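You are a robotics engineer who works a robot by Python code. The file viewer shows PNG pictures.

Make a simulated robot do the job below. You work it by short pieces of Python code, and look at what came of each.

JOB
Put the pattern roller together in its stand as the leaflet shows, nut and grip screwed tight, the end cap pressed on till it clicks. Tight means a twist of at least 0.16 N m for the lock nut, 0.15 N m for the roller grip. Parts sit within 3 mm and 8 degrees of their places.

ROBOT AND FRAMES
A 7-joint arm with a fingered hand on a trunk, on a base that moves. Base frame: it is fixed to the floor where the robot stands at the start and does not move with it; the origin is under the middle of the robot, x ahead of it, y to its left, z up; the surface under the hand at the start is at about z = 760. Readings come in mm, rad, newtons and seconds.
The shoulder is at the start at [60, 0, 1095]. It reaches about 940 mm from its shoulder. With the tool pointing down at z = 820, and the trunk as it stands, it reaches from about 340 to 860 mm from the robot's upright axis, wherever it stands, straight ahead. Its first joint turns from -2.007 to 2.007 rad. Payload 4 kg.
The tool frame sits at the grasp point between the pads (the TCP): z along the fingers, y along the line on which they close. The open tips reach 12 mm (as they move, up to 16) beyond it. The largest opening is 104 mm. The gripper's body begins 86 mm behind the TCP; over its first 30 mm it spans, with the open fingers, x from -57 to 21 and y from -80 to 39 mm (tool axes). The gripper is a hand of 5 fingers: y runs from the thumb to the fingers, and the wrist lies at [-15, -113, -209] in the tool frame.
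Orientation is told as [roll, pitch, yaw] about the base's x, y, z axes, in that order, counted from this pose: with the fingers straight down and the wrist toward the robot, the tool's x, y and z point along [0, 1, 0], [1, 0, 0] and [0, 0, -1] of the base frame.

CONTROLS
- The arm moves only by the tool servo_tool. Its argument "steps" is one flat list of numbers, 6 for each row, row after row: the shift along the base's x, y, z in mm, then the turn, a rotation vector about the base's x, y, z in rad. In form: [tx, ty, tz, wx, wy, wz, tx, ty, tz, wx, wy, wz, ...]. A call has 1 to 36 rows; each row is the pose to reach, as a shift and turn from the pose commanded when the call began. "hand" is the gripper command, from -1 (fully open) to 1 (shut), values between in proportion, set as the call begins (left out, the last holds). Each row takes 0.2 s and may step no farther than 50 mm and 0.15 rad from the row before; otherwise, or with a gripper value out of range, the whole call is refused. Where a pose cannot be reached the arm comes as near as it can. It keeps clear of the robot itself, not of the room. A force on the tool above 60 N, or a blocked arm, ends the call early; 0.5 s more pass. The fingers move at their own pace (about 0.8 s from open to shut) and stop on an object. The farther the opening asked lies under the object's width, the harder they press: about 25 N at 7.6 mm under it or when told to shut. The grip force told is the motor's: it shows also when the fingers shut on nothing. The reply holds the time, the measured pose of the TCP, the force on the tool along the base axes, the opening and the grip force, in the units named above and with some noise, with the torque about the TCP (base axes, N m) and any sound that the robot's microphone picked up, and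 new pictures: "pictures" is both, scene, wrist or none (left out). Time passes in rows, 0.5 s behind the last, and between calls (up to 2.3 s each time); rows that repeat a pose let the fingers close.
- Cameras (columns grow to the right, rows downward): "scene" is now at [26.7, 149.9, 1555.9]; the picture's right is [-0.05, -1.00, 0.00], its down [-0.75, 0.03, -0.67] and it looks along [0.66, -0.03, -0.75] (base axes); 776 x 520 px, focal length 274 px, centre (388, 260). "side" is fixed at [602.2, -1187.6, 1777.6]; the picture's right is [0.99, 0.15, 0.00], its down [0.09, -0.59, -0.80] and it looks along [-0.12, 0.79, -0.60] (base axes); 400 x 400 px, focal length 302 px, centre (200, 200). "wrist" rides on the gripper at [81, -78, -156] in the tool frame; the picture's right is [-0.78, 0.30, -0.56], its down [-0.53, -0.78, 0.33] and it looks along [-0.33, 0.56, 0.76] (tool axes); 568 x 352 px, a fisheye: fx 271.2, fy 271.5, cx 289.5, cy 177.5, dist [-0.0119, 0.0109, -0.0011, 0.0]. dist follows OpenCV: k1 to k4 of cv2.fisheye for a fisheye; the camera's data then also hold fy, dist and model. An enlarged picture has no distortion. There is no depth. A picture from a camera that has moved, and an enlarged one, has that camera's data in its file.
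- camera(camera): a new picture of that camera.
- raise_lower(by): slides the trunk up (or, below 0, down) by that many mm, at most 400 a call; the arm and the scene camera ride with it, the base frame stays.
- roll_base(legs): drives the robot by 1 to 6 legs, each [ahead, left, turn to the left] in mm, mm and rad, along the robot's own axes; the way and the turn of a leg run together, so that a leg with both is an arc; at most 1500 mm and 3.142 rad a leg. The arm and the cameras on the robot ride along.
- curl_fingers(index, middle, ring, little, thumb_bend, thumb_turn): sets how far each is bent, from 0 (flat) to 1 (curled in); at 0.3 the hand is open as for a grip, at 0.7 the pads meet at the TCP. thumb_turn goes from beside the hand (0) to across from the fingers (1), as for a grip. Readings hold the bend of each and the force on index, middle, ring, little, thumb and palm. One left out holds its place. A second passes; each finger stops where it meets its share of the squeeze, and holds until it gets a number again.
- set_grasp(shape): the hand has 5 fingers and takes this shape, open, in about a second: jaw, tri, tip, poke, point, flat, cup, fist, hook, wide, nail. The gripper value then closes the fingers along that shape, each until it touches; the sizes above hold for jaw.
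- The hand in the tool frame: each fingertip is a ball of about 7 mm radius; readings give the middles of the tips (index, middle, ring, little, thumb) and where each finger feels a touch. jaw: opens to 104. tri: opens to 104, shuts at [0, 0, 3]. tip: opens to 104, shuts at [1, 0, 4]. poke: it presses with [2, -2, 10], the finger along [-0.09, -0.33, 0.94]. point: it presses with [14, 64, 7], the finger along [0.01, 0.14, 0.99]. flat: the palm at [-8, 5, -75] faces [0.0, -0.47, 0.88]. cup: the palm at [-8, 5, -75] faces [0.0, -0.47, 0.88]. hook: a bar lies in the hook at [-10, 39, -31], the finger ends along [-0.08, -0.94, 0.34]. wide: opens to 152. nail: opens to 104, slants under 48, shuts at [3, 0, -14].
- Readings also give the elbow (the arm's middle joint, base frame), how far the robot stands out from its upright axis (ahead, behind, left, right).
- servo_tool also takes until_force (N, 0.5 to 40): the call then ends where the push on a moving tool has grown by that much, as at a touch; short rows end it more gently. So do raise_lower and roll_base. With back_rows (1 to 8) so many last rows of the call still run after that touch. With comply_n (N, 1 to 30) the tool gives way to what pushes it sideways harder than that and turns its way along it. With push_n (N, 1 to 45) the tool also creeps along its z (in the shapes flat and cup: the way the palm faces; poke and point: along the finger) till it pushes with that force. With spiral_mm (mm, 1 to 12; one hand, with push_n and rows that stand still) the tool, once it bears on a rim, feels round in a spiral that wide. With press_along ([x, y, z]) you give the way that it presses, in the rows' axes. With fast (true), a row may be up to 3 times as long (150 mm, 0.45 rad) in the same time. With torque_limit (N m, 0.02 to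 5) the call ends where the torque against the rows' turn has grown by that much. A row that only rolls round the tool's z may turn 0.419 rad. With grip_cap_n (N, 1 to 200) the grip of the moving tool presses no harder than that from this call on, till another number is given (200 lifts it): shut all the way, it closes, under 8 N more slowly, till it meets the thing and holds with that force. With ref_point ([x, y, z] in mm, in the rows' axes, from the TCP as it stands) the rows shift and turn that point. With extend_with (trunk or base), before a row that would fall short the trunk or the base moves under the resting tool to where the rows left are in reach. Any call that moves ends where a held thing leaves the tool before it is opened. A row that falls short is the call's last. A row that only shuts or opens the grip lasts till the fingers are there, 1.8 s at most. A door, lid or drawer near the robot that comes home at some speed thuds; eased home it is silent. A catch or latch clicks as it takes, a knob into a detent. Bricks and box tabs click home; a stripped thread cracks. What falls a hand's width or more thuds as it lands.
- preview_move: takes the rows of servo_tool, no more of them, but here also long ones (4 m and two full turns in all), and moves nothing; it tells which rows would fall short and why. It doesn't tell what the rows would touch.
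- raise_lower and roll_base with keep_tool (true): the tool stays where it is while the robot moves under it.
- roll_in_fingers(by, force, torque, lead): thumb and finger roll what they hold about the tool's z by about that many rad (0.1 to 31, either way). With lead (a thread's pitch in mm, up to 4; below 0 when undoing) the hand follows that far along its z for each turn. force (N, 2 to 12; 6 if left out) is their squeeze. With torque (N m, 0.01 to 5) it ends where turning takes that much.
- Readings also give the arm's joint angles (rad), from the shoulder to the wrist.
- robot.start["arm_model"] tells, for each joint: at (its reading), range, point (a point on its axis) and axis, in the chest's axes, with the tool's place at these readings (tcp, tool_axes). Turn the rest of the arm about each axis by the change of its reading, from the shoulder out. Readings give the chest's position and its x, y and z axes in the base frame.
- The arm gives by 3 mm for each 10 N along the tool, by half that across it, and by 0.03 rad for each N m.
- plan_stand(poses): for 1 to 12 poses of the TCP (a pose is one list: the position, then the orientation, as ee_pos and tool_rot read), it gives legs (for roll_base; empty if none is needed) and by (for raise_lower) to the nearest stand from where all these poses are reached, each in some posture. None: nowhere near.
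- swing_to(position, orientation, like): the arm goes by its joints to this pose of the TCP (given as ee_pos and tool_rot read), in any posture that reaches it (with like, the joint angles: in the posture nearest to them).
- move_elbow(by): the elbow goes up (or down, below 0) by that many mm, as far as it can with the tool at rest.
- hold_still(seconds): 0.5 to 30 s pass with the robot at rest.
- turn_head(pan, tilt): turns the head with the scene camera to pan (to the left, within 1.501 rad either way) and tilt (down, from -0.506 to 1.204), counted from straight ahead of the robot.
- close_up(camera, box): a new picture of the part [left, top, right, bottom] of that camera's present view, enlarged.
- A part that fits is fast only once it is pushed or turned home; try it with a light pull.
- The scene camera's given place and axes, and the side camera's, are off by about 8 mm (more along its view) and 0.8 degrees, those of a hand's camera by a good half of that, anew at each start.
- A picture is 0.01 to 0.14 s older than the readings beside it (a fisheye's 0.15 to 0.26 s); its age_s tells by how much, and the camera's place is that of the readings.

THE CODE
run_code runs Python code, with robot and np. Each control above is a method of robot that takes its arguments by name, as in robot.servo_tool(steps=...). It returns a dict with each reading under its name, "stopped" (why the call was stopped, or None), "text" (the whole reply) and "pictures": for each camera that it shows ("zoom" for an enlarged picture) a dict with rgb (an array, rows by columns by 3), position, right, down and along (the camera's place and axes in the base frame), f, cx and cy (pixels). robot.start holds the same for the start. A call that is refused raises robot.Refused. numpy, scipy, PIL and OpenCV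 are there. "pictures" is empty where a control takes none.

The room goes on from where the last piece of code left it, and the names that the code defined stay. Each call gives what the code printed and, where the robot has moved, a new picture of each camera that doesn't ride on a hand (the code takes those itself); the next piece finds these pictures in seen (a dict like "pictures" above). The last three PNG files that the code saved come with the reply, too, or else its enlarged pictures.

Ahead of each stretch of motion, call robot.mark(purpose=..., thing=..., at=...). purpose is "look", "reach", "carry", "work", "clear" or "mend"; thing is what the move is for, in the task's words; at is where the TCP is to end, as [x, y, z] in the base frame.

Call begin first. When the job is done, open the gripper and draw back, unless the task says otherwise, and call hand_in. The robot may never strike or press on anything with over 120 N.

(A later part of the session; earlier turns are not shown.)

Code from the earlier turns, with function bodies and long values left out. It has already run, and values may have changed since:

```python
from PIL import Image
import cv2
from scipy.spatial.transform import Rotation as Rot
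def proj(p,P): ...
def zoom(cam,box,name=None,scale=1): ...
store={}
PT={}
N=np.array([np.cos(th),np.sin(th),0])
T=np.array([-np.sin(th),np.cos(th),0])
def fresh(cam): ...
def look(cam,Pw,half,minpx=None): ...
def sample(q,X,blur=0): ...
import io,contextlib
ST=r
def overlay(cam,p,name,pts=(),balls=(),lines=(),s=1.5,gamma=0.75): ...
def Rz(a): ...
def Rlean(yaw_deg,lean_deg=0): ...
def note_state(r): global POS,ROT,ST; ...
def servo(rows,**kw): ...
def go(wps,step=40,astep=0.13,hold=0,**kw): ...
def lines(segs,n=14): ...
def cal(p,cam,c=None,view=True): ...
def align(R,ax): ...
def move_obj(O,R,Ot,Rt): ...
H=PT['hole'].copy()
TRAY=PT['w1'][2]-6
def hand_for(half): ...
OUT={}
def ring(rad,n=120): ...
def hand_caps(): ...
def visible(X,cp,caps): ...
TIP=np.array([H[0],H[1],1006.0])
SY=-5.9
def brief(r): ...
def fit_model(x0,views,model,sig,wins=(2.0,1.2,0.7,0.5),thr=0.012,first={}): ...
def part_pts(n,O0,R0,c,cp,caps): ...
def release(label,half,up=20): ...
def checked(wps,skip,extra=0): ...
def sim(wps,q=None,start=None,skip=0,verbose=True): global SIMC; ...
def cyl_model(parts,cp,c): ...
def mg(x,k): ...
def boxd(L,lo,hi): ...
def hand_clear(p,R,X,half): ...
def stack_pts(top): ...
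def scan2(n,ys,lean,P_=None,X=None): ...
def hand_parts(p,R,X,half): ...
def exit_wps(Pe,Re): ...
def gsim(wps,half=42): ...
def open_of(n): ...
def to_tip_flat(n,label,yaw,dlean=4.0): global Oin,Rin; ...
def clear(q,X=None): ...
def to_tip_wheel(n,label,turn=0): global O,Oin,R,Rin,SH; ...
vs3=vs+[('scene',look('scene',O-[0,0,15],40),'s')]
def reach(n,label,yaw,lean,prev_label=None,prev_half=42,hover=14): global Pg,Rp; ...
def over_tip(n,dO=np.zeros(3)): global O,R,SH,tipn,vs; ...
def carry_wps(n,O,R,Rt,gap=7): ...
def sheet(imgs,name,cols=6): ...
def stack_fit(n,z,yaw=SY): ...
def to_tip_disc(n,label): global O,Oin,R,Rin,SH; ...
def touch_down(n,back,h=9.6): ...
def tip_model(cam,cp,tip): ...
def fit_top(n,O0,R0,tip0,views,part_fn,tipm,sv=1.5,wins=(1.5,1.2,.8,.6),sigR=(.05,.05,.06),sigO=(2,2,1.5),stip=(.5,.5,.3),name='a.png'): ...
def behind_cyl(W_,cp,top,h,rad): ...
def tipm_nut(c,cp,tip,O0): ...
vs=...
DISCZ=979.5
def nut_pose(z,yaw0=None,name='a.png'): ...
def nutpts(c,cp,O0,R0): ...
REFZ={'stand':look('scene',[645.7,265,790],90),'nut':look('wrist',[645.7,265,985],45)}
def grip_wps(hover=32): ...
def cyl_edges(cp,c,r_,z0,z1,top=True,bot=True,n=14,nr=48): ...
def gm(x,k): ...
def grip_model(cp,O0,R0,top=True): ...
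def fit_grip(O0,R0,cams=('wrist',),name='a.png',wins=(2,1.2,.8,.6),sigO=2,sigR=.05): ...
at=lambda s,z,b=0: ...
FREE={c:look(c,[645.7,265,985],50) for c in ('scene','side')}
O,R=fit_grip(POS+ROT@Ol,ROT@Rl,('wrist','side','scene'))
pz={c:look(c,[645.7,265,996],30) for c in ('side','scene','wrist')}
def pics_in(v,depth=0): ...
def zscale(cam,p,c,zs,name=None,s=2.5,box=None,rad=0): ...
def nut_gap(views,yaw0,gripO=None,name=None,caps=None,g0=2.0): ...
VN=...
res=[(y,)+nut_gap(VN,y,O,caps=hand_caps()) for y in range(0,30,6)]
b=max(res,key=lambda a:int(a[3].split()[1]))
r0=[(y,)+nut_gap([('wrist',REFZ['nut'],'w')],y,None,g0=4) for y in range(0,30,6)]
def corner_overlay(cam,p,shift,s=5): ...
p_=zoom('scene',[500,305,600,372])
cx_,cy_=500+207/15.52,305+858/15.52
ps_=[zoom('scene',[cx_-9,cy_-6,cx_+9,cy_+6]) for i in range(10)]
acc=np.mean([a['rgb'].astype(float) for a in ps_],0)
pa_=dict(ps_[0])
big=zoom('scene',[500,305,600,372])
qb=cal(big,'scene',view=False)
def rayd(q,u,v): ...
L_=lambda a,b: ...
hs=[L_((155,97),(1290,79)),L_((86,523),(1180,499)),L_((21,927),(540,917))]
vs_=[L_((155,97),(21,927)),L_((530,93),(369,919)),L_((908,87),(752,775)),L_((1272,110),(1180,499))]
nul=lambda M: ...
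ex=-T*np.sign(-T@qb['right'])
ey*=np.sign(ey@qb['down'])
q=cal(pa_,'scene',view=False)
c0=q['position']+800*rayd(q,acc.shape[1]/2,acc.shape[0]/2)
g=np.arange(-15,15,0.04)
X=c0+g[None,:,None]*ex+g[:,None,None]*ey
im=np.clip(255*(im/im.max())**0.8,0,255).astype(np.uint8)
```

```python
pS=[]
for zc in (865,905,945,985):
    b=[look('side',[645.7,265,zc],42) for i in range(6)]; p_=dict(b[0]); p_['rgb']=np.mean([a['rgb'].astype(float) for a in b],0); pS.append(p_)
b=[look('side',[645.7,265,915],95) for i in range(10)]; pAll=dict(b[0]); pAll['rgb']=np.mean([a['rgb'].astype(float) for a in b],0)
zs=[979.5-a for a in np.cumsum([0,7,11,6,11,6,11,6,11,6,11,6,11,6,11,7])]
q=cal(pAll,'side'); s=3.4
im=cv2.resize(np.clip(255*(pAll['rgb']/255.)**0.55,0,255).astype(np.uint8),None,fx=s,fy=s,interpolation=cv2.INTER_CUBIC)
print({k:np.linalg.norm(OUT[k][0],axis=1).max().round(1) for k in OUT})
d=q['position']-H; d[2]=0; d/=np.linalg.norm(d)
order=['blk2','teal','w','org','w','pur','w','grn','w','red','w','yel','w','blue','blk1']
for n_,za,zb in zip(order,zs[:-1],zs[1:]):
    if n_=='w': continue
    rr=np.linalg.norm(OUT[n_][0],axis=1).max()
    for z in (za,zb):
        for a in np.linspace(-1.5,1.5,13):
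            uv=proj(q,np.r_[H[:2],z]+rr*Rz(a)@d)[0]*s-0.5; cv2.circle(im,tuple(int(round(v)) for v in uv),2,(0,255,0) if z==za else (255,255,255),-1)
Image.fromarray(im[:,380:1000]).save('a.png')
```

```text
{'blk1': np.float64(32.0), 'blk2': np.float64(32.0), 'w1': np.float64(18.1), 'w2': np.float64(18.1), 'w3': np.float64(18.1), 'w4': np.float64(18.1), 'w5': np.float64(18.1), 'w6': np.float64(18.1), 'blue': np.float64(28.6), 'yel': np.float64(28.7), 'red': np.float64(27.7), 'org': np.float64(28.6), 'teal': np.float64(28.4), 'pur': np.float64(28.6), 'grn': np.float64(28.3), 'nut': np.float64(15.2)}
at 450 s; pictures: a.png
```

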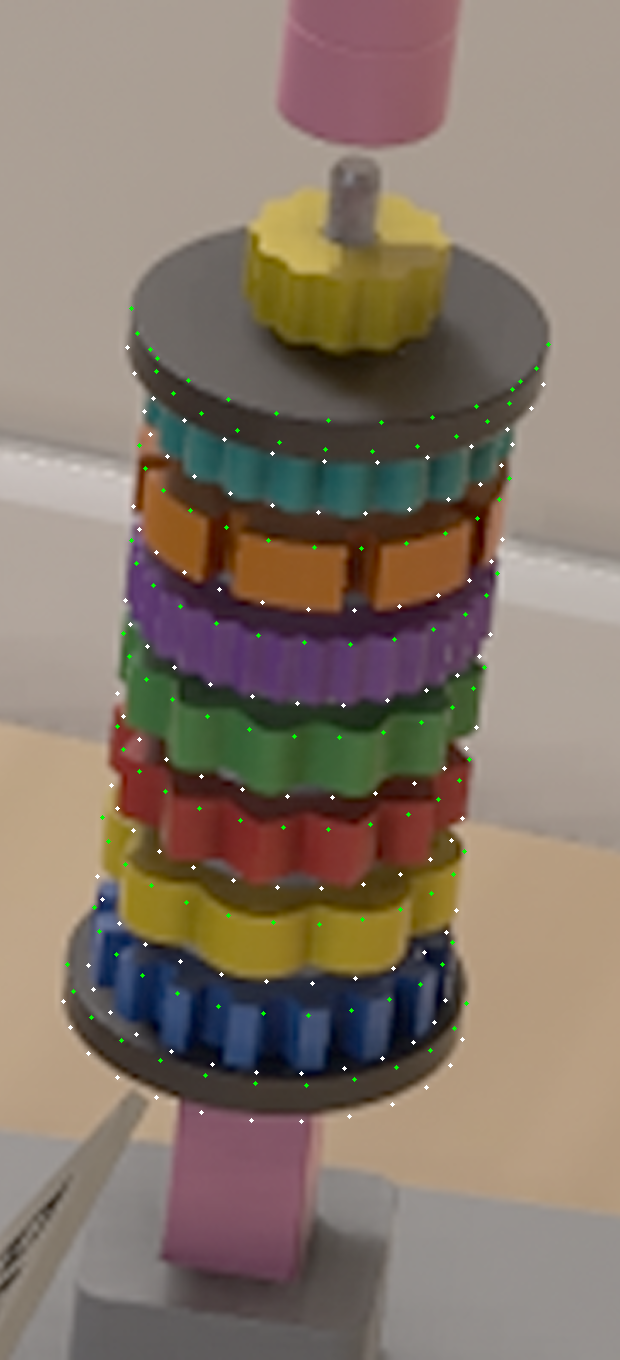

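```python
NUTYAW=-1.2; NUTTOP=994.7
def tipm_grip(c,cp,tip,O0):
    d=cp-tip; s=np.array([-d[1],d[0],0]); s/=np.linalg.norm(s); Rn_=Rz(np.radians(NUTYAW))
    X,Tn=lines([(k*3.85*s+[0,0,-2],k*3.85*s+[0,0,-10.5]) for k in (1,-1)],14)
    A,B=OUT['nut']; A=A[::3]@Rn_.T+[0,0,NUTTOP-1006]; B=B[::3]@Rn_.T
    X=np.r_[X,A];Tn=np.r_[Tn,B]
    A,B=ring(32,60); A[:,2]=DISCZ-1006; face=(A[:,:2]@d[:2])>0; A[face,2]-=7
    ok=~behind_cyl(A+tip,cp,tip+[0,0,NUTTOP-1006],12,15.8); X=np.r_[X,A[ok]];Tn=np.r_[Tn,B[ok]]
    ok=~behind_cyl(X+tip,cp,O0+[0,0,56],56,13.8)&visible(X+tip,cp,hand_caps())
    return X[ok],Tn[ok]
def gpart(c,cp,O0,R0):
    X,Tn=grip_model(cp,O0,R0)
    if c=='scene': k=X[:,2]<45; X,Tn=X[k],Tn[k]
    A,B=ring(13.03,40); f_=(A[:,:2]@((cp-O0)@R0)[:2])>0
    return X,Tn,np.zeros(len(X),bool)
def grip_vs_thread(O,R,vsh,name='a.png'):
    for c in ('side','scene'): fresh(c)
    cen=(O+[0,0,0])
    V=[('wrist',look('wrist',cen+[0,0,5],52),'w'),('side',look('side',cen,52),'d'),('scene',look('scene',cen,40),'s')]
    return fit_top('grip',O,R,TIP.copy(),V,gpart,tipm_grip,wins=(2,1.2,.8,.6),sigR=(.03,.03,.001),name=name)
Ot,Rg,tip_,vsh=grip_vs_thread(O,R,None)
print(Ot,Rg.round(3))
```

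```text
grip part-tip [-0.48  1.32 10.14] tilt deg [ 0.5  -0.88] sd [0.07 0.05] inliers 423 of 623 tip [ 645.62  264.96 1005.6 ] view [0.34 0.02 1.65] [106, 172, 111]
[ 645.14  266.28 1015.73] [[ 0.46 -0.89  0.01]
 [ 0.89  0.46 -0.01]
 [ 0.01  0.01  1.  ]]
at 450 s; pictures: a.png
```

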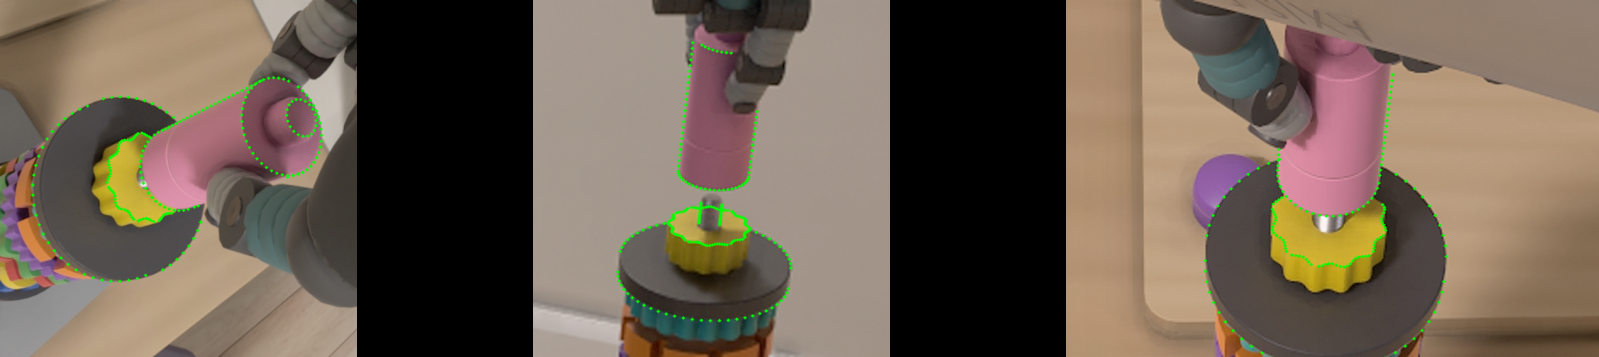

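```python
def fit_top(n,O0,R0,tip0,views,part_fn,tipm,sv=1.5,wins=(1.5,1.2,.8,.6),sigR=(.05,.05,.06),sigO=(2,2,1.5),stip=(.5,.5,.3),name='a.png',v0=(0,0,0)):
    sg={};first={}
    for c,p,k in views:
        cp=cal(p,c)['position']; X,Tn,fs=part_fn(c,cp,O0,R0); Xt,Tt=tipm(c,cp,tip0,O0+v0)
        sg[k]=(X,Tn,Xt,Tt,c); first[k]=np.r_[fs,np.zeros(len(Xt),bool)]
    def model(x,k):
        X,Tn,Xt,Tt,c=sg[k]; R=Rot.from_rotvec(x[3:6]).as_matrix()@R0; sh=-x[9:12] if c=='wrist' else 0
        return np.r_[X@R.T+O0+x[:3]+(x[9:12] if c!='wrist' else 0),Xt+tip0+x[6:9]+sh],np.r_[Tn@R.T,Tt]
    x,sd,info=fit_model(np.r_[np.zeros(9),v0],views,model,list(sigO)+list(sigR)+list(stip)+[sv]*3,wins=wins,thr=0.008,first=first)
    O,R=O0+x[:3]+x[9:12],Rot.from_rotvec(x[3:6]).as_matrix()@R0; tip=tip0+x[6:9]
    print(n,'part-tip',O-tip,'tilt deg',np.degrees(R[:2,2]),'sd',np.degrees(sd[3:5]),info,'tip',tip,'view',x[9:12],[len(v[2]) for v in sg.values()])
    if name:
        ims=[overlay(c,p,None,pts=model(x,k)[0],s=568/p['rgb'].shape[0],gamma=0.6) for c,p,k in views]
        sheet([im[:,(im.shape[1]-568)//2:(im.shape[1]+568)//2] for im in ims],name)
    return O,R,tip,x[9:12]
def grip_vs_thread(O,R,v0,name='a.png'):
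    for c in ('side','scene'): fresh(c)
    V=[('wrist',look('wrist',O+[0,0,5],52),'w'),('side',look('side',O,52),'d'),('scene',look('scene',O+[0,0,8],44),'s')]
    return fit_top('grip',O,R,TIP.copy(),V,gpart,tipm_grip,wins=(1.5,1.2,.8,.6),sigR=(.03,.03,.001),name=name,v0=np.array(v0))
Ot,Rg,tip_,vsh=grip_vs_thread(O,R,[0.5,0.7,1.8])
```

```text
grip part-tip [-0.47  1.32 10.1 ] tilt deg [ 0.5  -0.86] sd [0.07 0.05] inliers 437 of 623 tip [ 645.55  264.86 1005.64] view [ 0.25 -0.1   1.59] [105, 172, 112]
at 450 s; pictures: a.png
```

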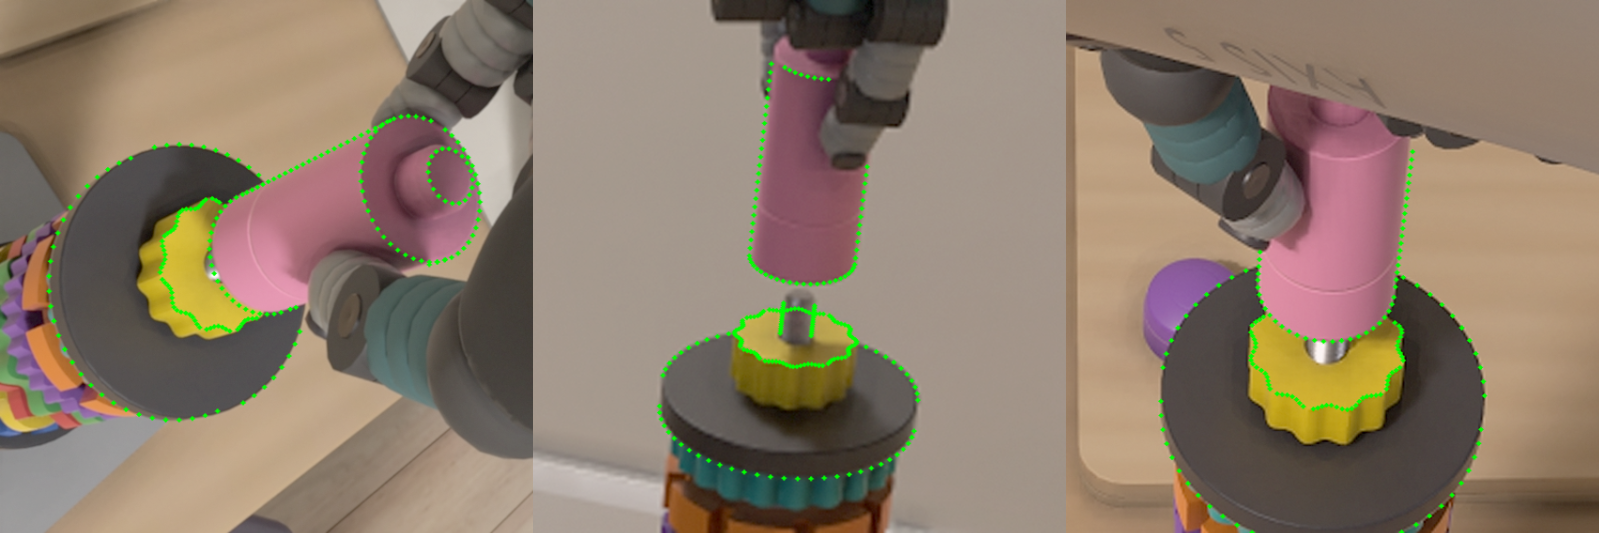

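```python
Rg=align(R,np.array([np.radians(0.55),np.radians(-0.2),1])/np.linalg.norm([np.radians(0.55),np.radians(-0.2),1]))
Ol=(O-POS)@ROT; Rl=ROT.T@R
pt,Rtt=move_obj(O,Rg,O+[0.45,-1.2,-7.6],align(Rg,[0,0,1.]))
robot.mark(purpose='carry',thing='roller grip',at=(pt-[0,0,6]).round().tolist())
r=go([(pt,Rtt)],step=5)
O,R=POS+ROT@Ol,ROT@Rl
Ot,Rg,tip_,vsh=grip_vs_thread(O,R,[0.5,0.7,1.8])
```

```text
t 452.2 pos [ 643.07  264.33 1053.23] rpy [ -0.55  -2.04 -67.03] F [0.0, 0.6, -0.4] gap 22.0 grip 10.1 ff [8.7, 0.0, 8.7, 0.0] touch [[0.0, 13.6, 3.9], None, None, None, [-0.5, -11.9, 3.3]]
grip part-tip [-0.02 -1.81  2.35] tilt deg [ 0.18 -0.09] sd [0.07 0.05] inliers 331 of 588 tip [ 645.68  264.93 1005.66] view [1.69 0.79 0.94] [105, 145, 106]
at 452 s; pictures: scene, side, a.png
```

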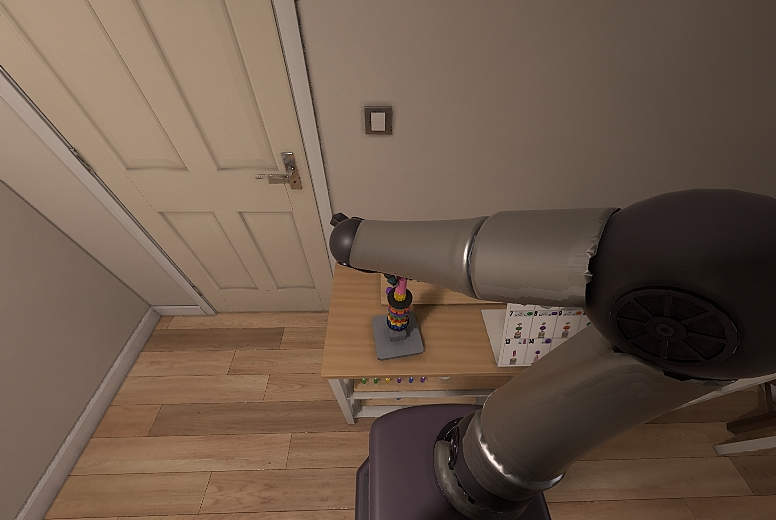

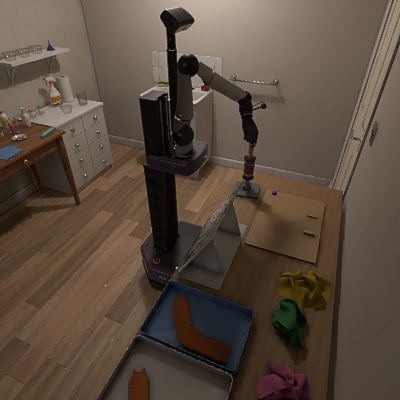

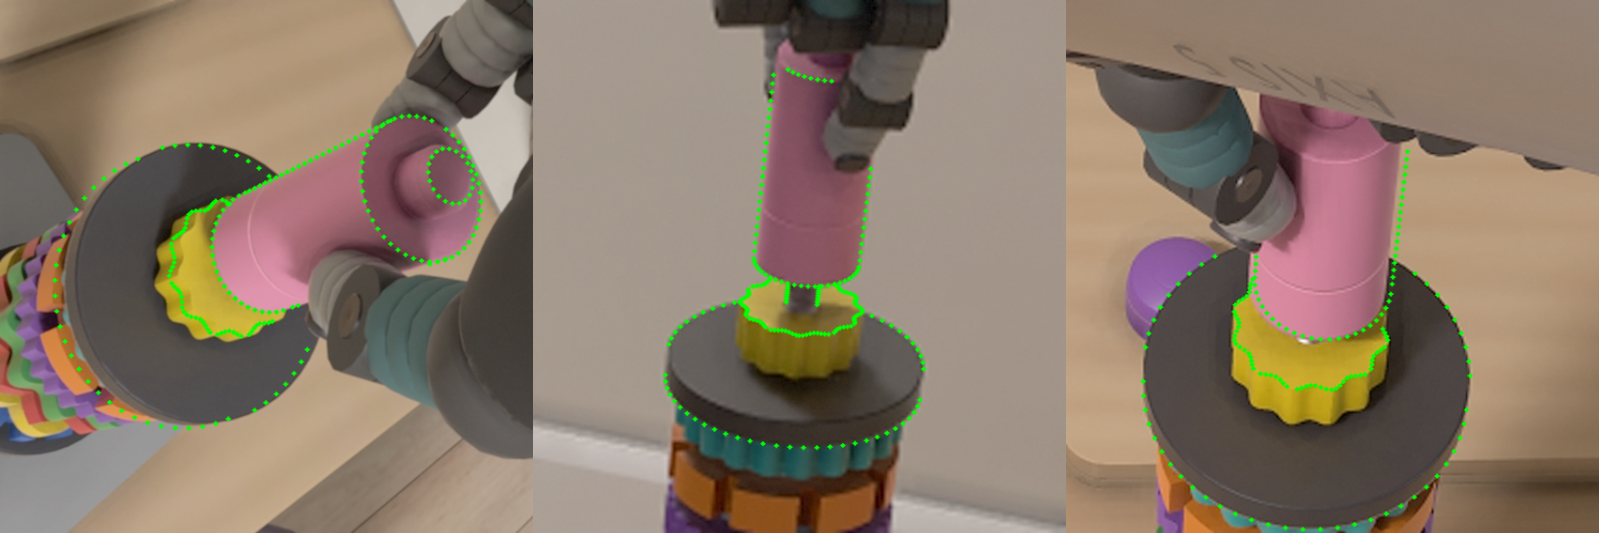

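```python
def multi(fn,starts):
    best=None
    for s_ in starts:
        with contextlib.redirect_stdout(io.StringIO()) as so: res=fn(s_,None)
        k=int(so.getvalue().split('inliers ')[1].split()[0])
        if best is None or k>best[0]: best=(k,res)
    return fn(best[1][3],'a.png')
def grip_multi(O,R):
    for c in ('side','scene'): fresh(c)
    V=[('wrist',look('wrist',O+[0,0,5],52),'w'),('side',look('side',O,52),'d'),('scene',look('scene',O+[0,0,8],44),'s')]
    return multi(lambda v0,name:fit_top('grip',O,R,TIP.copy(),V,gpart,tipm_grip,wins=(1.5,1.2,.8,.6),sigR=(.03,.03,.001),name=name,v0=np.array(v0,float)),[(a,b,c) for a in (0,1.7) for b in (0,1.6,3.2) for c in (0,1.6)])
Ot,Rg,tip_,vsh=grip_multi(O,R)
```

```text
grip part-tip [ 0.66 -0.67  1.25] tilt deg [0.22 0.08] sd [0.06 0.05] inliers 403 of 581 tip [ 645.63  264.87 1005.75] view [2.4  2.17 0.09] [102, 140, 107]
at 452 s; pictures: a.png
```

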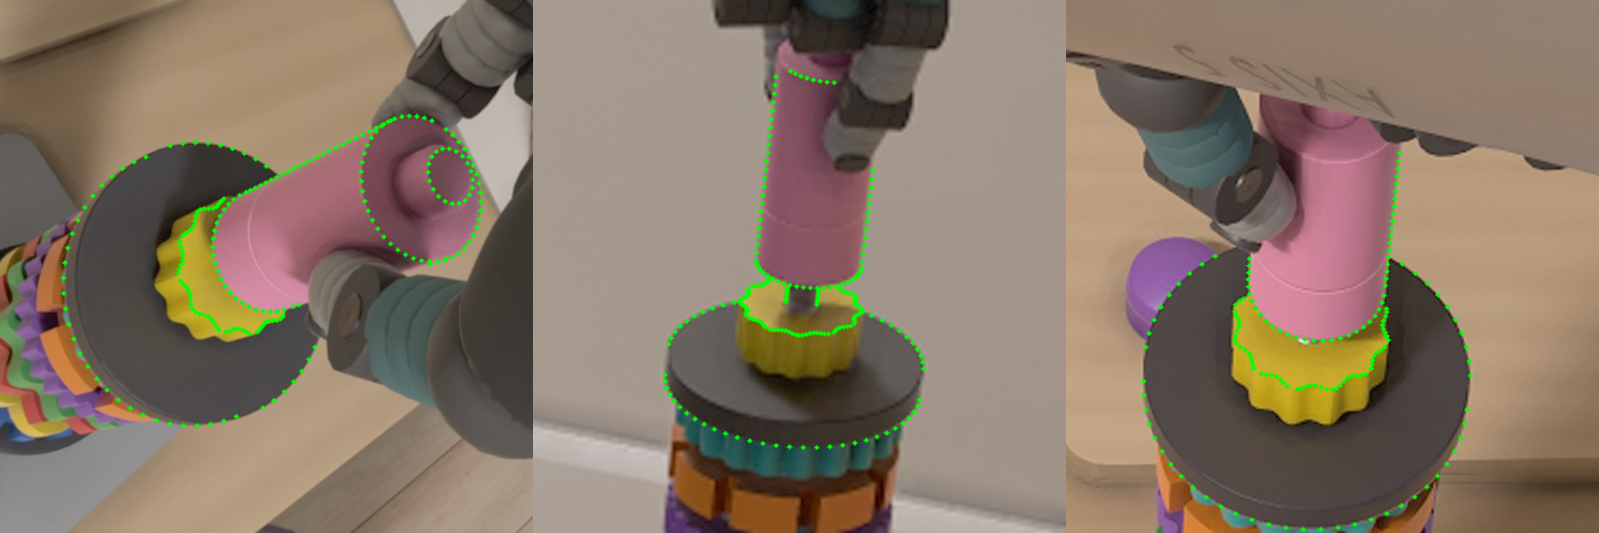

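```python
z0=POS[2]
rows=[[-0.55,0.55,-0.3,0,0,0]]+[[-0.55,0.55,-z,0,0,0] for z in (1.2,2.4,3.6,4.8,6,7.2,8.4,9.6,10.8)]
r=servo(rows,until_force=2.0)
print('sank',z0-POS[2],ST['fingertips'])
O,R=fit_grip(POS+ROT@Ol,ROT@Rl,('wrist',),name=None)
Ot,Rg,tip_,vsh=grip_multi(O,R)
```

```text
t 454.8 pos [ 643.48  265.06 1044.84] rpy [ -0.51  -2.02 -67.07] F [-0.2, 0.6, -0.7] gap 22.0 grip 9.8 ff [8.9, 0.1, 9.0, 0.0] touch [[0.2, 13.2, 4.5], None, None, None, [-0.7, -12.0, 2.9]]
    stopped in row 10: the force on the tool changed by as much as was asked; the commanded pose now lies on the row's line, as far along as the tool got
sank 8.390080979156892 [[-0.1, 17.7, 4.1], [-8.0, -2.1, -59.3], [-25.4, -5.3, -65.5], [-36.6, -4.8, -70.1], [-0.2, -17.8, 2.4]]
base [644.68 262.83 998.31] tilt [-0.2  -0.24] sd [0.08 0.06] inliers 112 of 120 in tool: base [ 0.65  0.88 46.59] pinch [0.02 2.61 0.63] view [0. 0. 0.]
grip part-tip [ 0.01  0.03 -6.13] tilt deg [-0.17 -0.2 ] sd [0.06 0.05] inliers 385 of 539 tip [ 645.11  264.72 1005.84] view [0.48 1.88 1.32] [98, 109, 100]
at 455 s; pictures: scene, side, a.png
```

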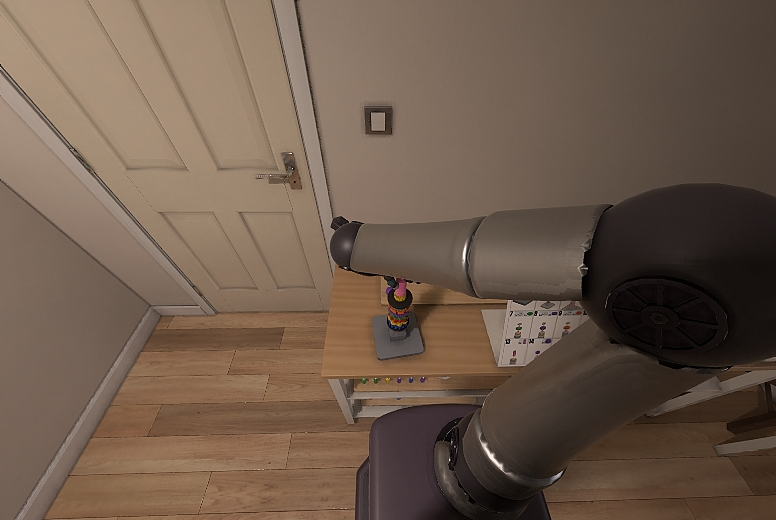

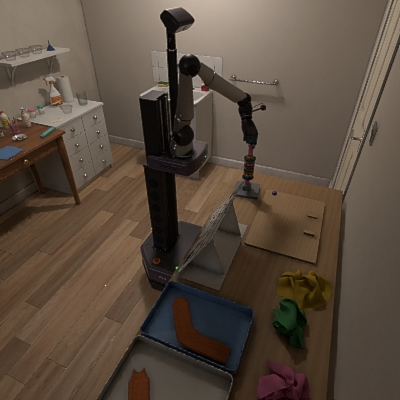

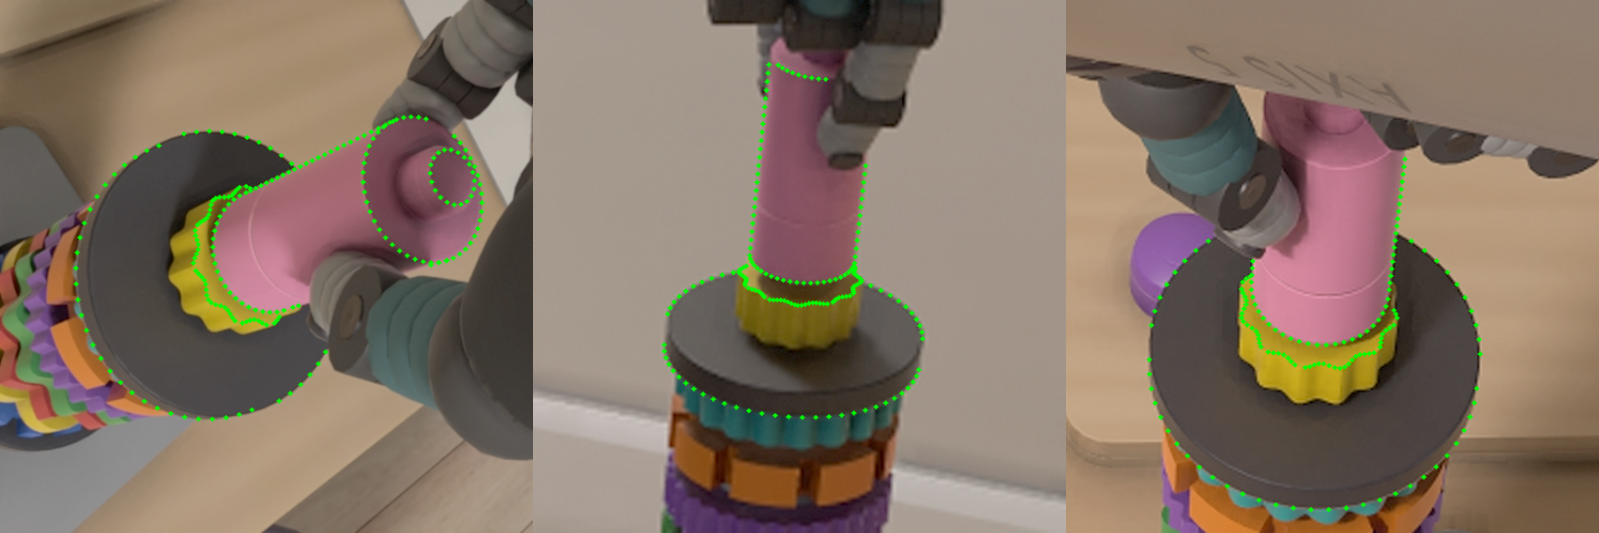

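```python
robot.mark(purpose='work',thing='roller grip',at=(POS-[0,0,5]).round().tolist())
Ow=O.copy(); z0=POS[2]
r=robot.roll_in_fingers(by=7.0,force=6,torque=0.22,lead=2.0); note_state(r); brief(r)
print(ST['fingertips'])
O,R=fit_grip(Ow-[0,0,2],R,('wrist',),name=None,wins=(3,2,1.2,.8,.6))
Ot,Rg,tip_,vsh=grip_multi(O,R)
```

```text
t 475.3 pos [ 642.26  264.85 1043.91] rpy [ -0.45  -2.06 -66.97] F [-0.4, -0.8, 0.4] gap 29.2 grip 0.0 ff [0.0, 0.0, 0.1, 0.1] touch None
    fingers rolled: 7.016
    strokes: 10
[[6.0, 22.1, 4.1], [-8.6, -2.8, -51.5], [-24.6, -5.6, -58.7], [-36.1, -7.0, -64.8], [-6.0, -20.8, 2.8]]
base [643.91 262.81 997.71] tilt [-0.09 -0.2 ] sd [0.08 0.05] inliers 123 of 140 in tool: base [ 1.09  0.86 46.26] pinch [0.59 2.64 0.29] view [0. 0. 0.]
grip part-tip [ 0.01  0.03 -8.01] tilt deg [-0.06 -0.16] sd [0.06 0.05] inliers 415 of 547 tip [ 645.5   264.77 1005.75] view [1.61 2.11 0.13] [98, 103, 95]
at 475 s; pictures: scene, side, a.png
```

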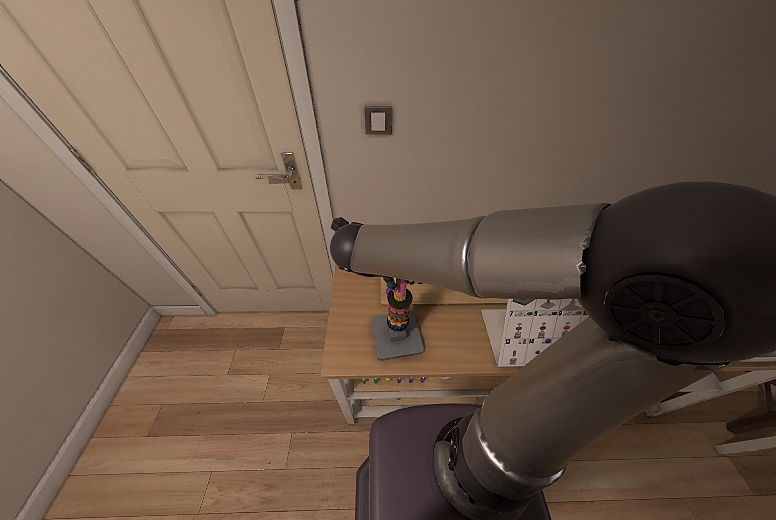

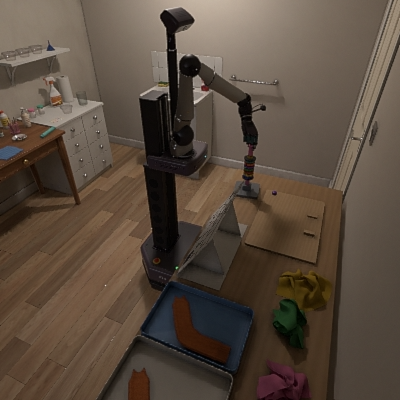

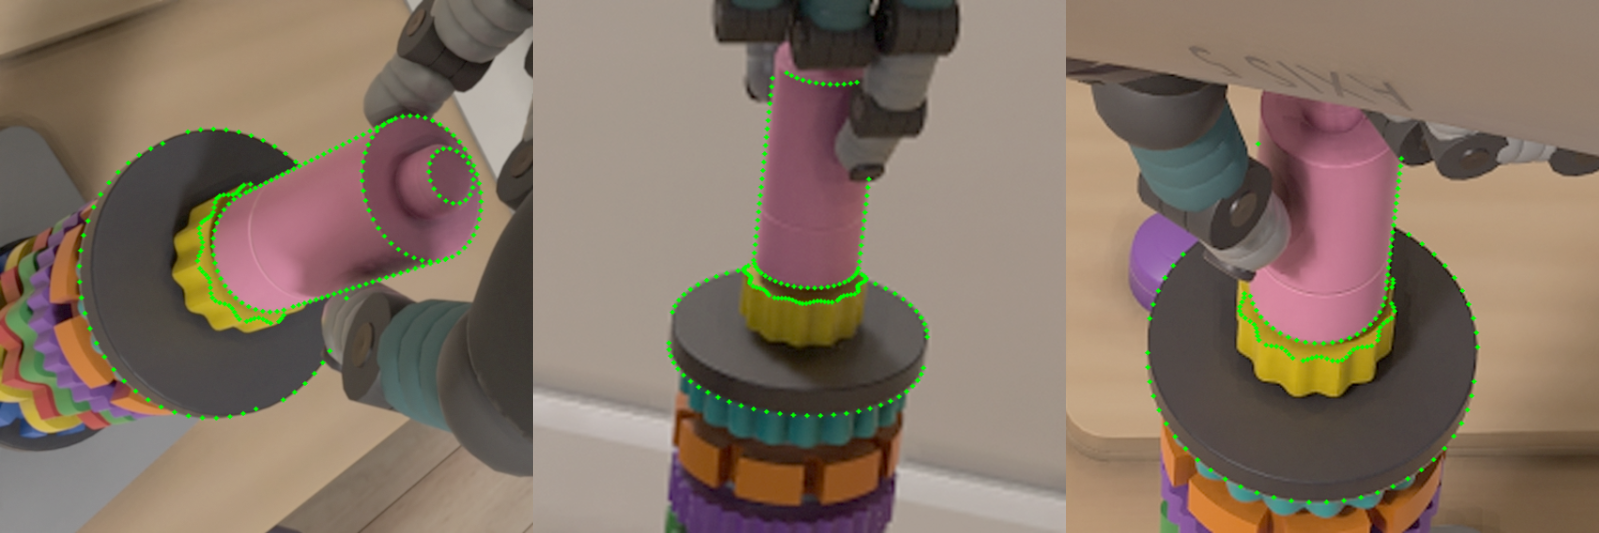

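```python
Ow=O.copy(); Oprev=Ot.copy()
r=robot.roll_in_fingers(by=17.0,force=6,torque=0.21,lead=1.8); note_state(r); brief(r)
print(ST['fingertips'],ST['joint angles'])
for c in ('side','scene'): fresh(c)
ims=[]
for c,P_,h in (('wrist',[645.7,265,1010],55),('side',[645.7,265,1005],55),('scene',[645.7,265,1000],50)):
    im=overlay(c,look(c,P_,h),None,s=1,gamma=0.6); im=cv2.resize(im,None,fx=520/im.shape[0],fy=520/im.shape[0]); ims.append(im[:,(im.shape[1]-520)//2:(im.shape[1]+520)//2])
sheet(ims,'b.png',3)
```

```text
t 526.9 pos [ 643.96  265.24 1038.52] rpy [ -0.23  -2.35 -66.95] F [0.6, -0.9, -0.7] gap 29.5 grip 0.1 ff [0.0, 0.0, 0.0, 0.0] touch None
    fingers rolled: 16.965
    strokes: 25
[[9.7, 21.7, 4.2], [-8.7, -4.5, -51.4], [-25.2, -7.6, -58.5], [-36.1, -7.0, -64.8], [-7.7, -17.7, 3.2]] [0.251, 0.171, 0.967, 2.077, 2.241, -1.218, -1.058]
at 527 s; pictures: scene, side, b.png
```

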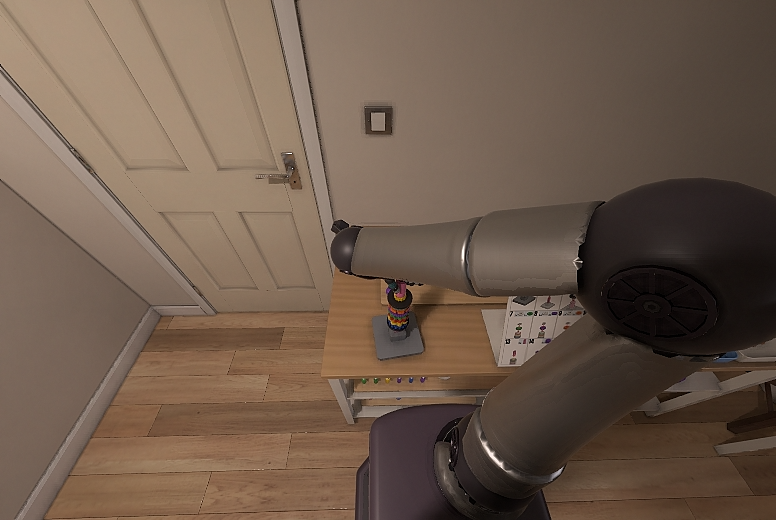

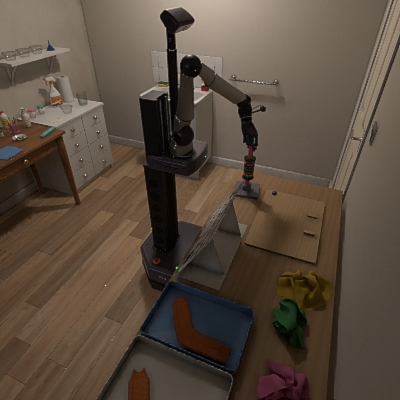

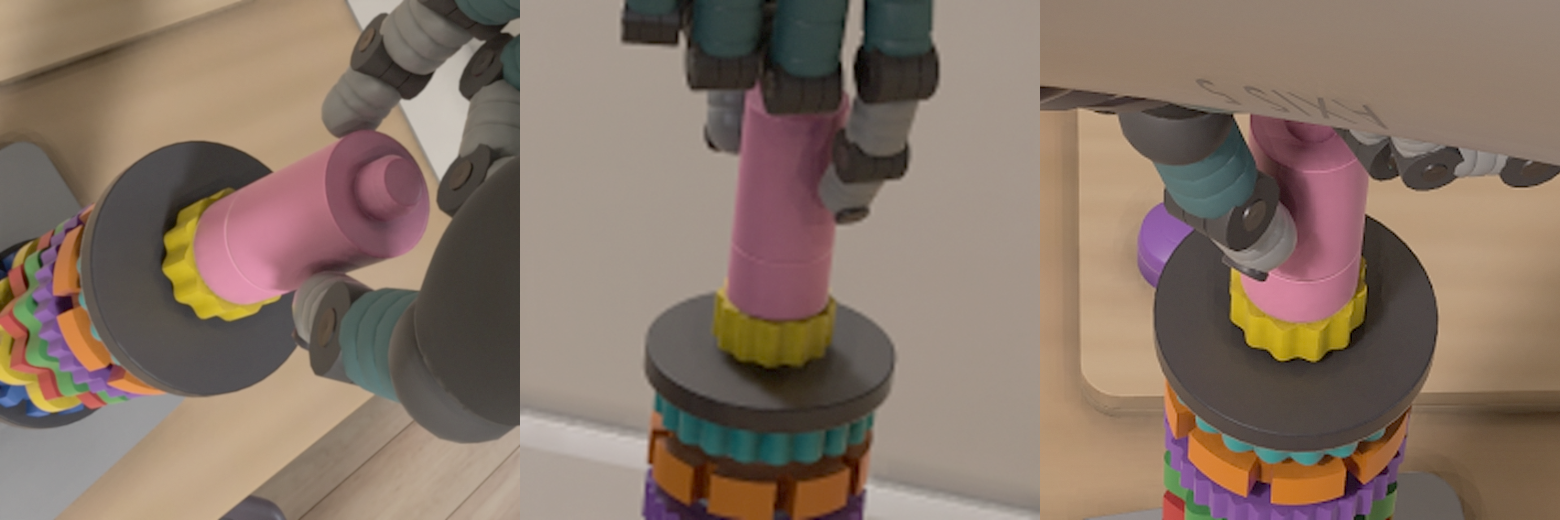

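```python
O,R=fit_grip(Ow-[0,0,3.3],R,('wrist',),name=None,wins=(3,2,1.2,.8,.6))
Ot,Rg,tip_,vsh=grip_multi(O,R)
VN=[('wrist',look('wrist',[645.7,265,984],42),'w'),('side',look('side',[645.7,265,990],40),'d'),('scene',look('scene',[645.7,265,990],36),'s')]
for y in (-6,0,6):
    a=nut_gap(VN,y,Ot,caps=hand_caps(),g0=3); print(y+np.degrees(a[0][0]).round(1),a[0][1:].round(2),a[2])
print(ST['text'])
```

```text
base [645.43 263.61 994.19] tilt [-0.1 -0.2] sd [0.08 0.06] inliers 110 of 125 in tool: base [ 0.89  0.25 44.38] pinch [ 0.57  2.26 -1.57] view [0. 0. 0.]
grip part-tip [  0.04   0.04 -11.  ] tilt deg [-0.11 -0.21] sd [0.06 0.05] inliers 375 of 533 tip [ 645.75  264.88 1005.72] view [0.35 1.33 0.6 ] [97, 103, 98]
-1.4000000000000004 [ 3.12  0.03 -0.14 -0.22 -1.18 -0.46 -0.14  0.09 -0.32  0.43 -0.29 -1.02] inliers 470 of 694
-1.2 [ 3.1   0.08 -0.14 -0.23 -1.18 -0.44 -0.2   0.2  -0.33  0.17 -0.17 -0.64] inliers 468 of 695
2.8 [ 3.08  0.38  0.22 -0.25 -1.2  -0.6  -0.39  0.07 -0.17  0.45 -0.27 -0.9 ] inliers 317 of 698
time: 526.9
ee_pos: [643.9, 265.1, 1038.1]
tool_rot: [-0.005, -0.042, -1.17]
force: [0.6, -0.9, -0.7]
mean force: [-0.14, 0.3, 0.12]
moment: [0.0, 0.01, 0.03]
finger_gap: 29.5
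grip_force: 0.1
shape: tip
bend: [0.59, 0.95, 0.97, 0.98, 0.63, 1.0]
finger forces: [0.0, 0.0, 0.0, 0.1, 0.0, 0.0]
fingertips: [[9.7, 21.7, 4.2], [-8.7, -4.5, -51.4], [-25.2, -7.6, -58.5], [-36.1, -7.0, -64.8], [-7.7, -17.7, 3.2]]
joint angles: [0.251, 0.171, 0.967, 2.077, 2.241, -1.218, -1.058]
elbow: [337.4, 213.5, 1439.4]
trunk travel left (down, up): [-675.0, 315.0]
robot x, y, heading: [229.6, 257.4, -0.239]
stands out: [447.0, 276.0, 276.0, 276.0]
chest position: [227.7, 258.2, 1095.5]
chest axes: [[0.9715, -0.237, -0.0008], [0.237, 0.9715, -0.001], [0.001, 0.0007, 1.0]]
head pan, tilt: [-0.047, 0.841]
fingers rolled: 16.965
strokes: 25
at 527 s; pictures: a.png
```

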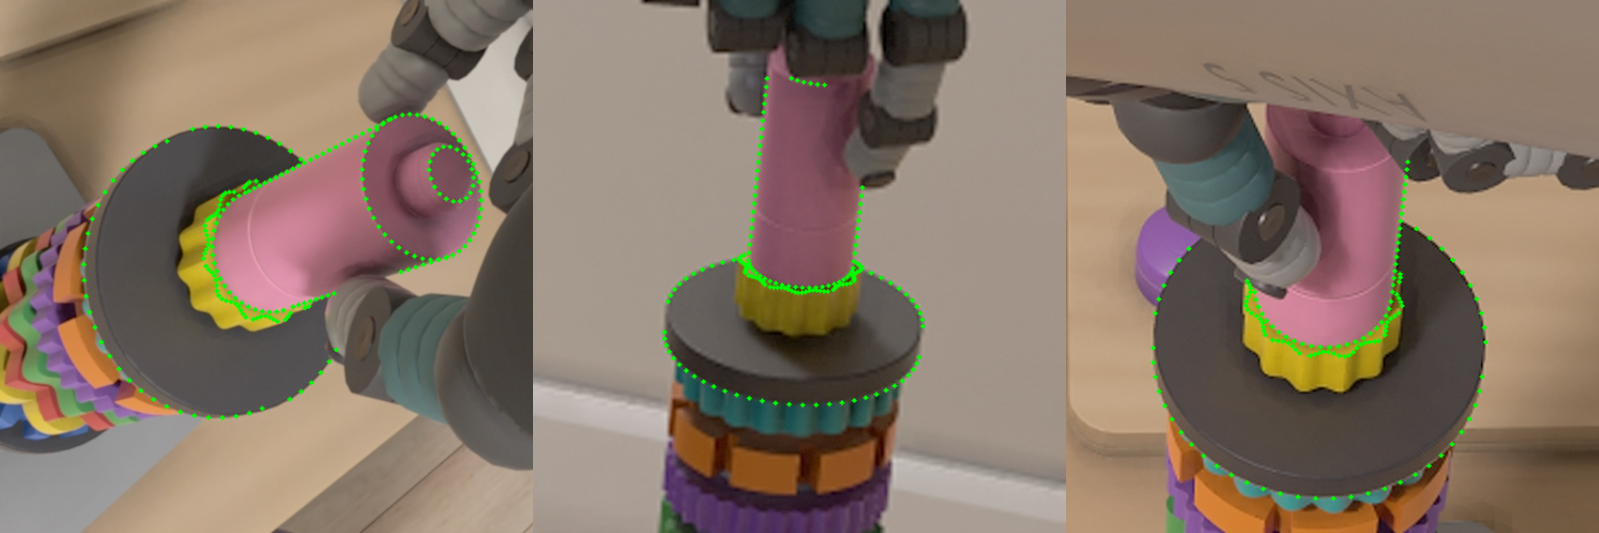

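```python
Ow=O.copy()
r=robot.roll_in_fingers(by=4.5,force=9,torque=0.21,lead=0.5); note_state(r); brief(r)
print(ST['fingertips'],ST['joint angles'],ST['moment'])
O,R=fit_grip(Ow,R,('wrist',),name=None,wins=(3,2,1.2,.8,.6))
Ot,Rg,tip_,vsh=grip_multi(O,R)
```

```text
t 548.0 pos [ 644.37  265.13 1038.12] rpy [ -0.23  -2.36 -66.95] F [-0.5, -0.8, 0.6] gap 30.5 grip 0.2 ff [0.0, 0.0, 0.0, 0.1] touch None
    fingers rolled: 4.503
    strokes: 9
[[7.0, 22.0, 4.2], [-8.0, -3.3, -51.9], [-24.8, -7.2, -58.6], [-36.6, -7.9, -64.4], [-6.6, -19.1, 3.0]] [0.25, 0.173, 0.967, 2.077, 2.239, -1.218, -1.056] [0.0, 0.0, 0.01]
base [645.5  263.52 994.06] tilt [-0.11 -0.18] sd [0.08 0.05] inliers 119 of 132 in tool: base [ 0.58  0.11 44.1 ] pinch [ 0.26  2.1  -1.85] view [0. 0. 0.]
grip part-tip [  0.1    0.09 -11.03] tilt deg [-0.06 -0.19] sd [0.06 0.05] inliers 355 of 527 tip [ 645.65  264.92 1005.75] view [0.31 1.35 0.39] [97, 103, 93]
at 548 s; pictures: scene, side, a.png
```

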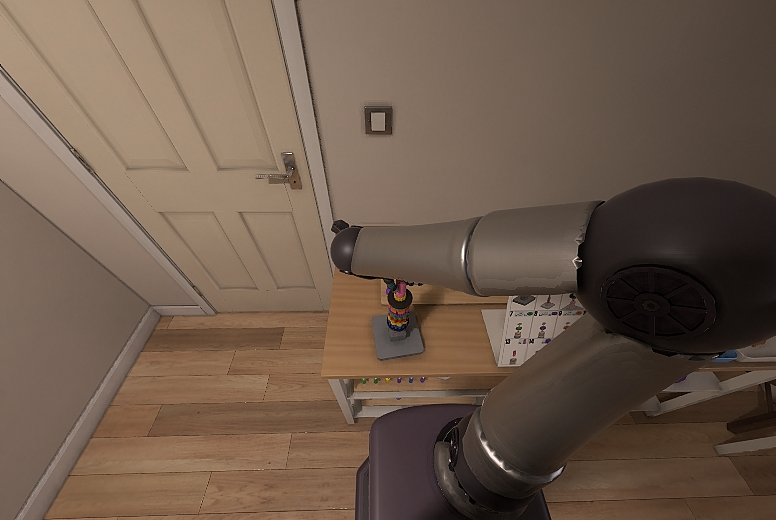

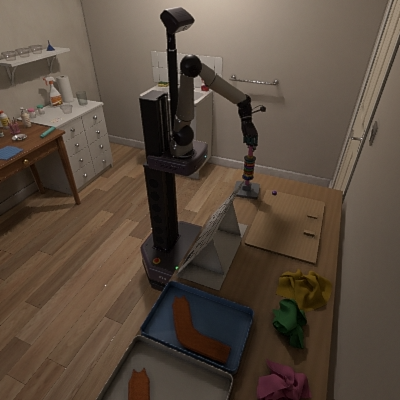

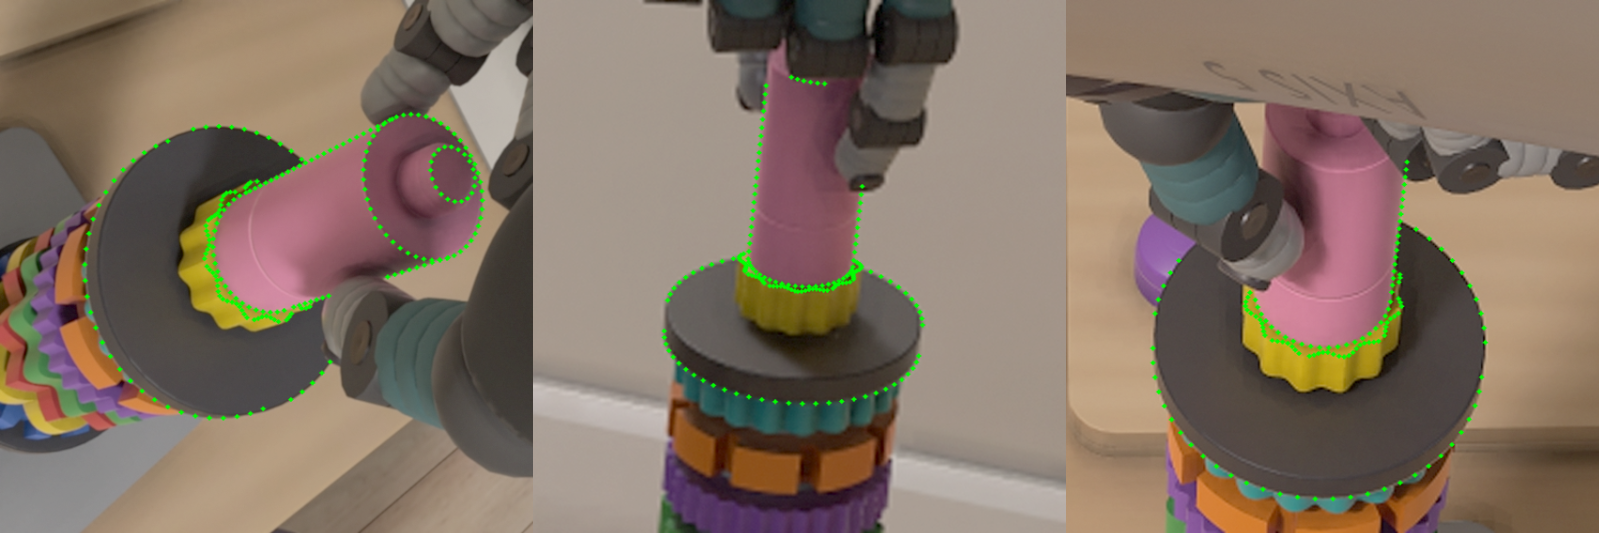

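```python
axl=np.array([0.3,0.6,3.0]); cen=POS+ROT@axl
Rw=Rlean(-47,0); pw_=cen+[0,0,1.5]-Rw@np.array([0,0,3.])
robot.mark(purpose='work',thing='roller grip',at=pw_.round().tolist())
r=go([(pw_,Rw)],astep=0.13,hand=hand_for(26))
print(ST['fingertips'],ST['joint angles'])
O,R=fit_grip(O,R,('wrist',),name='a.png',wins=(3,2,1.2,.8,.6))
```

```text
t 549.4 pos [ 644.46  264.48 1039.61] rpy [ -0.19  -0.05 -47.23] F [-0.6, 1.2, -0.1] gap 37.2 grip 0.0 ff [0.0, 0.1, 0.0, 0.0] touch None
[[0.2, 24.7, 3.9], [-7.5, -4.4, -48.2], [-24.7, -6.7, -55.0], [-36.6, -8.0, -62.3], [0.5, -26.3, 2.2]] [0.38, -0.016, 0.946, 2.175, 2.347, -0.86, -1.492]
base [645.25 263.95 994.94] tilt [-0.    0.29] sd [0.09 0.05] inliers 123 of 135 in tool: base [ 0.37  0.89 44.66] pinch [ 0.38  0.75 -1.33] view [0. 0. 0.]
at 549 s; pictures: scene, side, a.png
```

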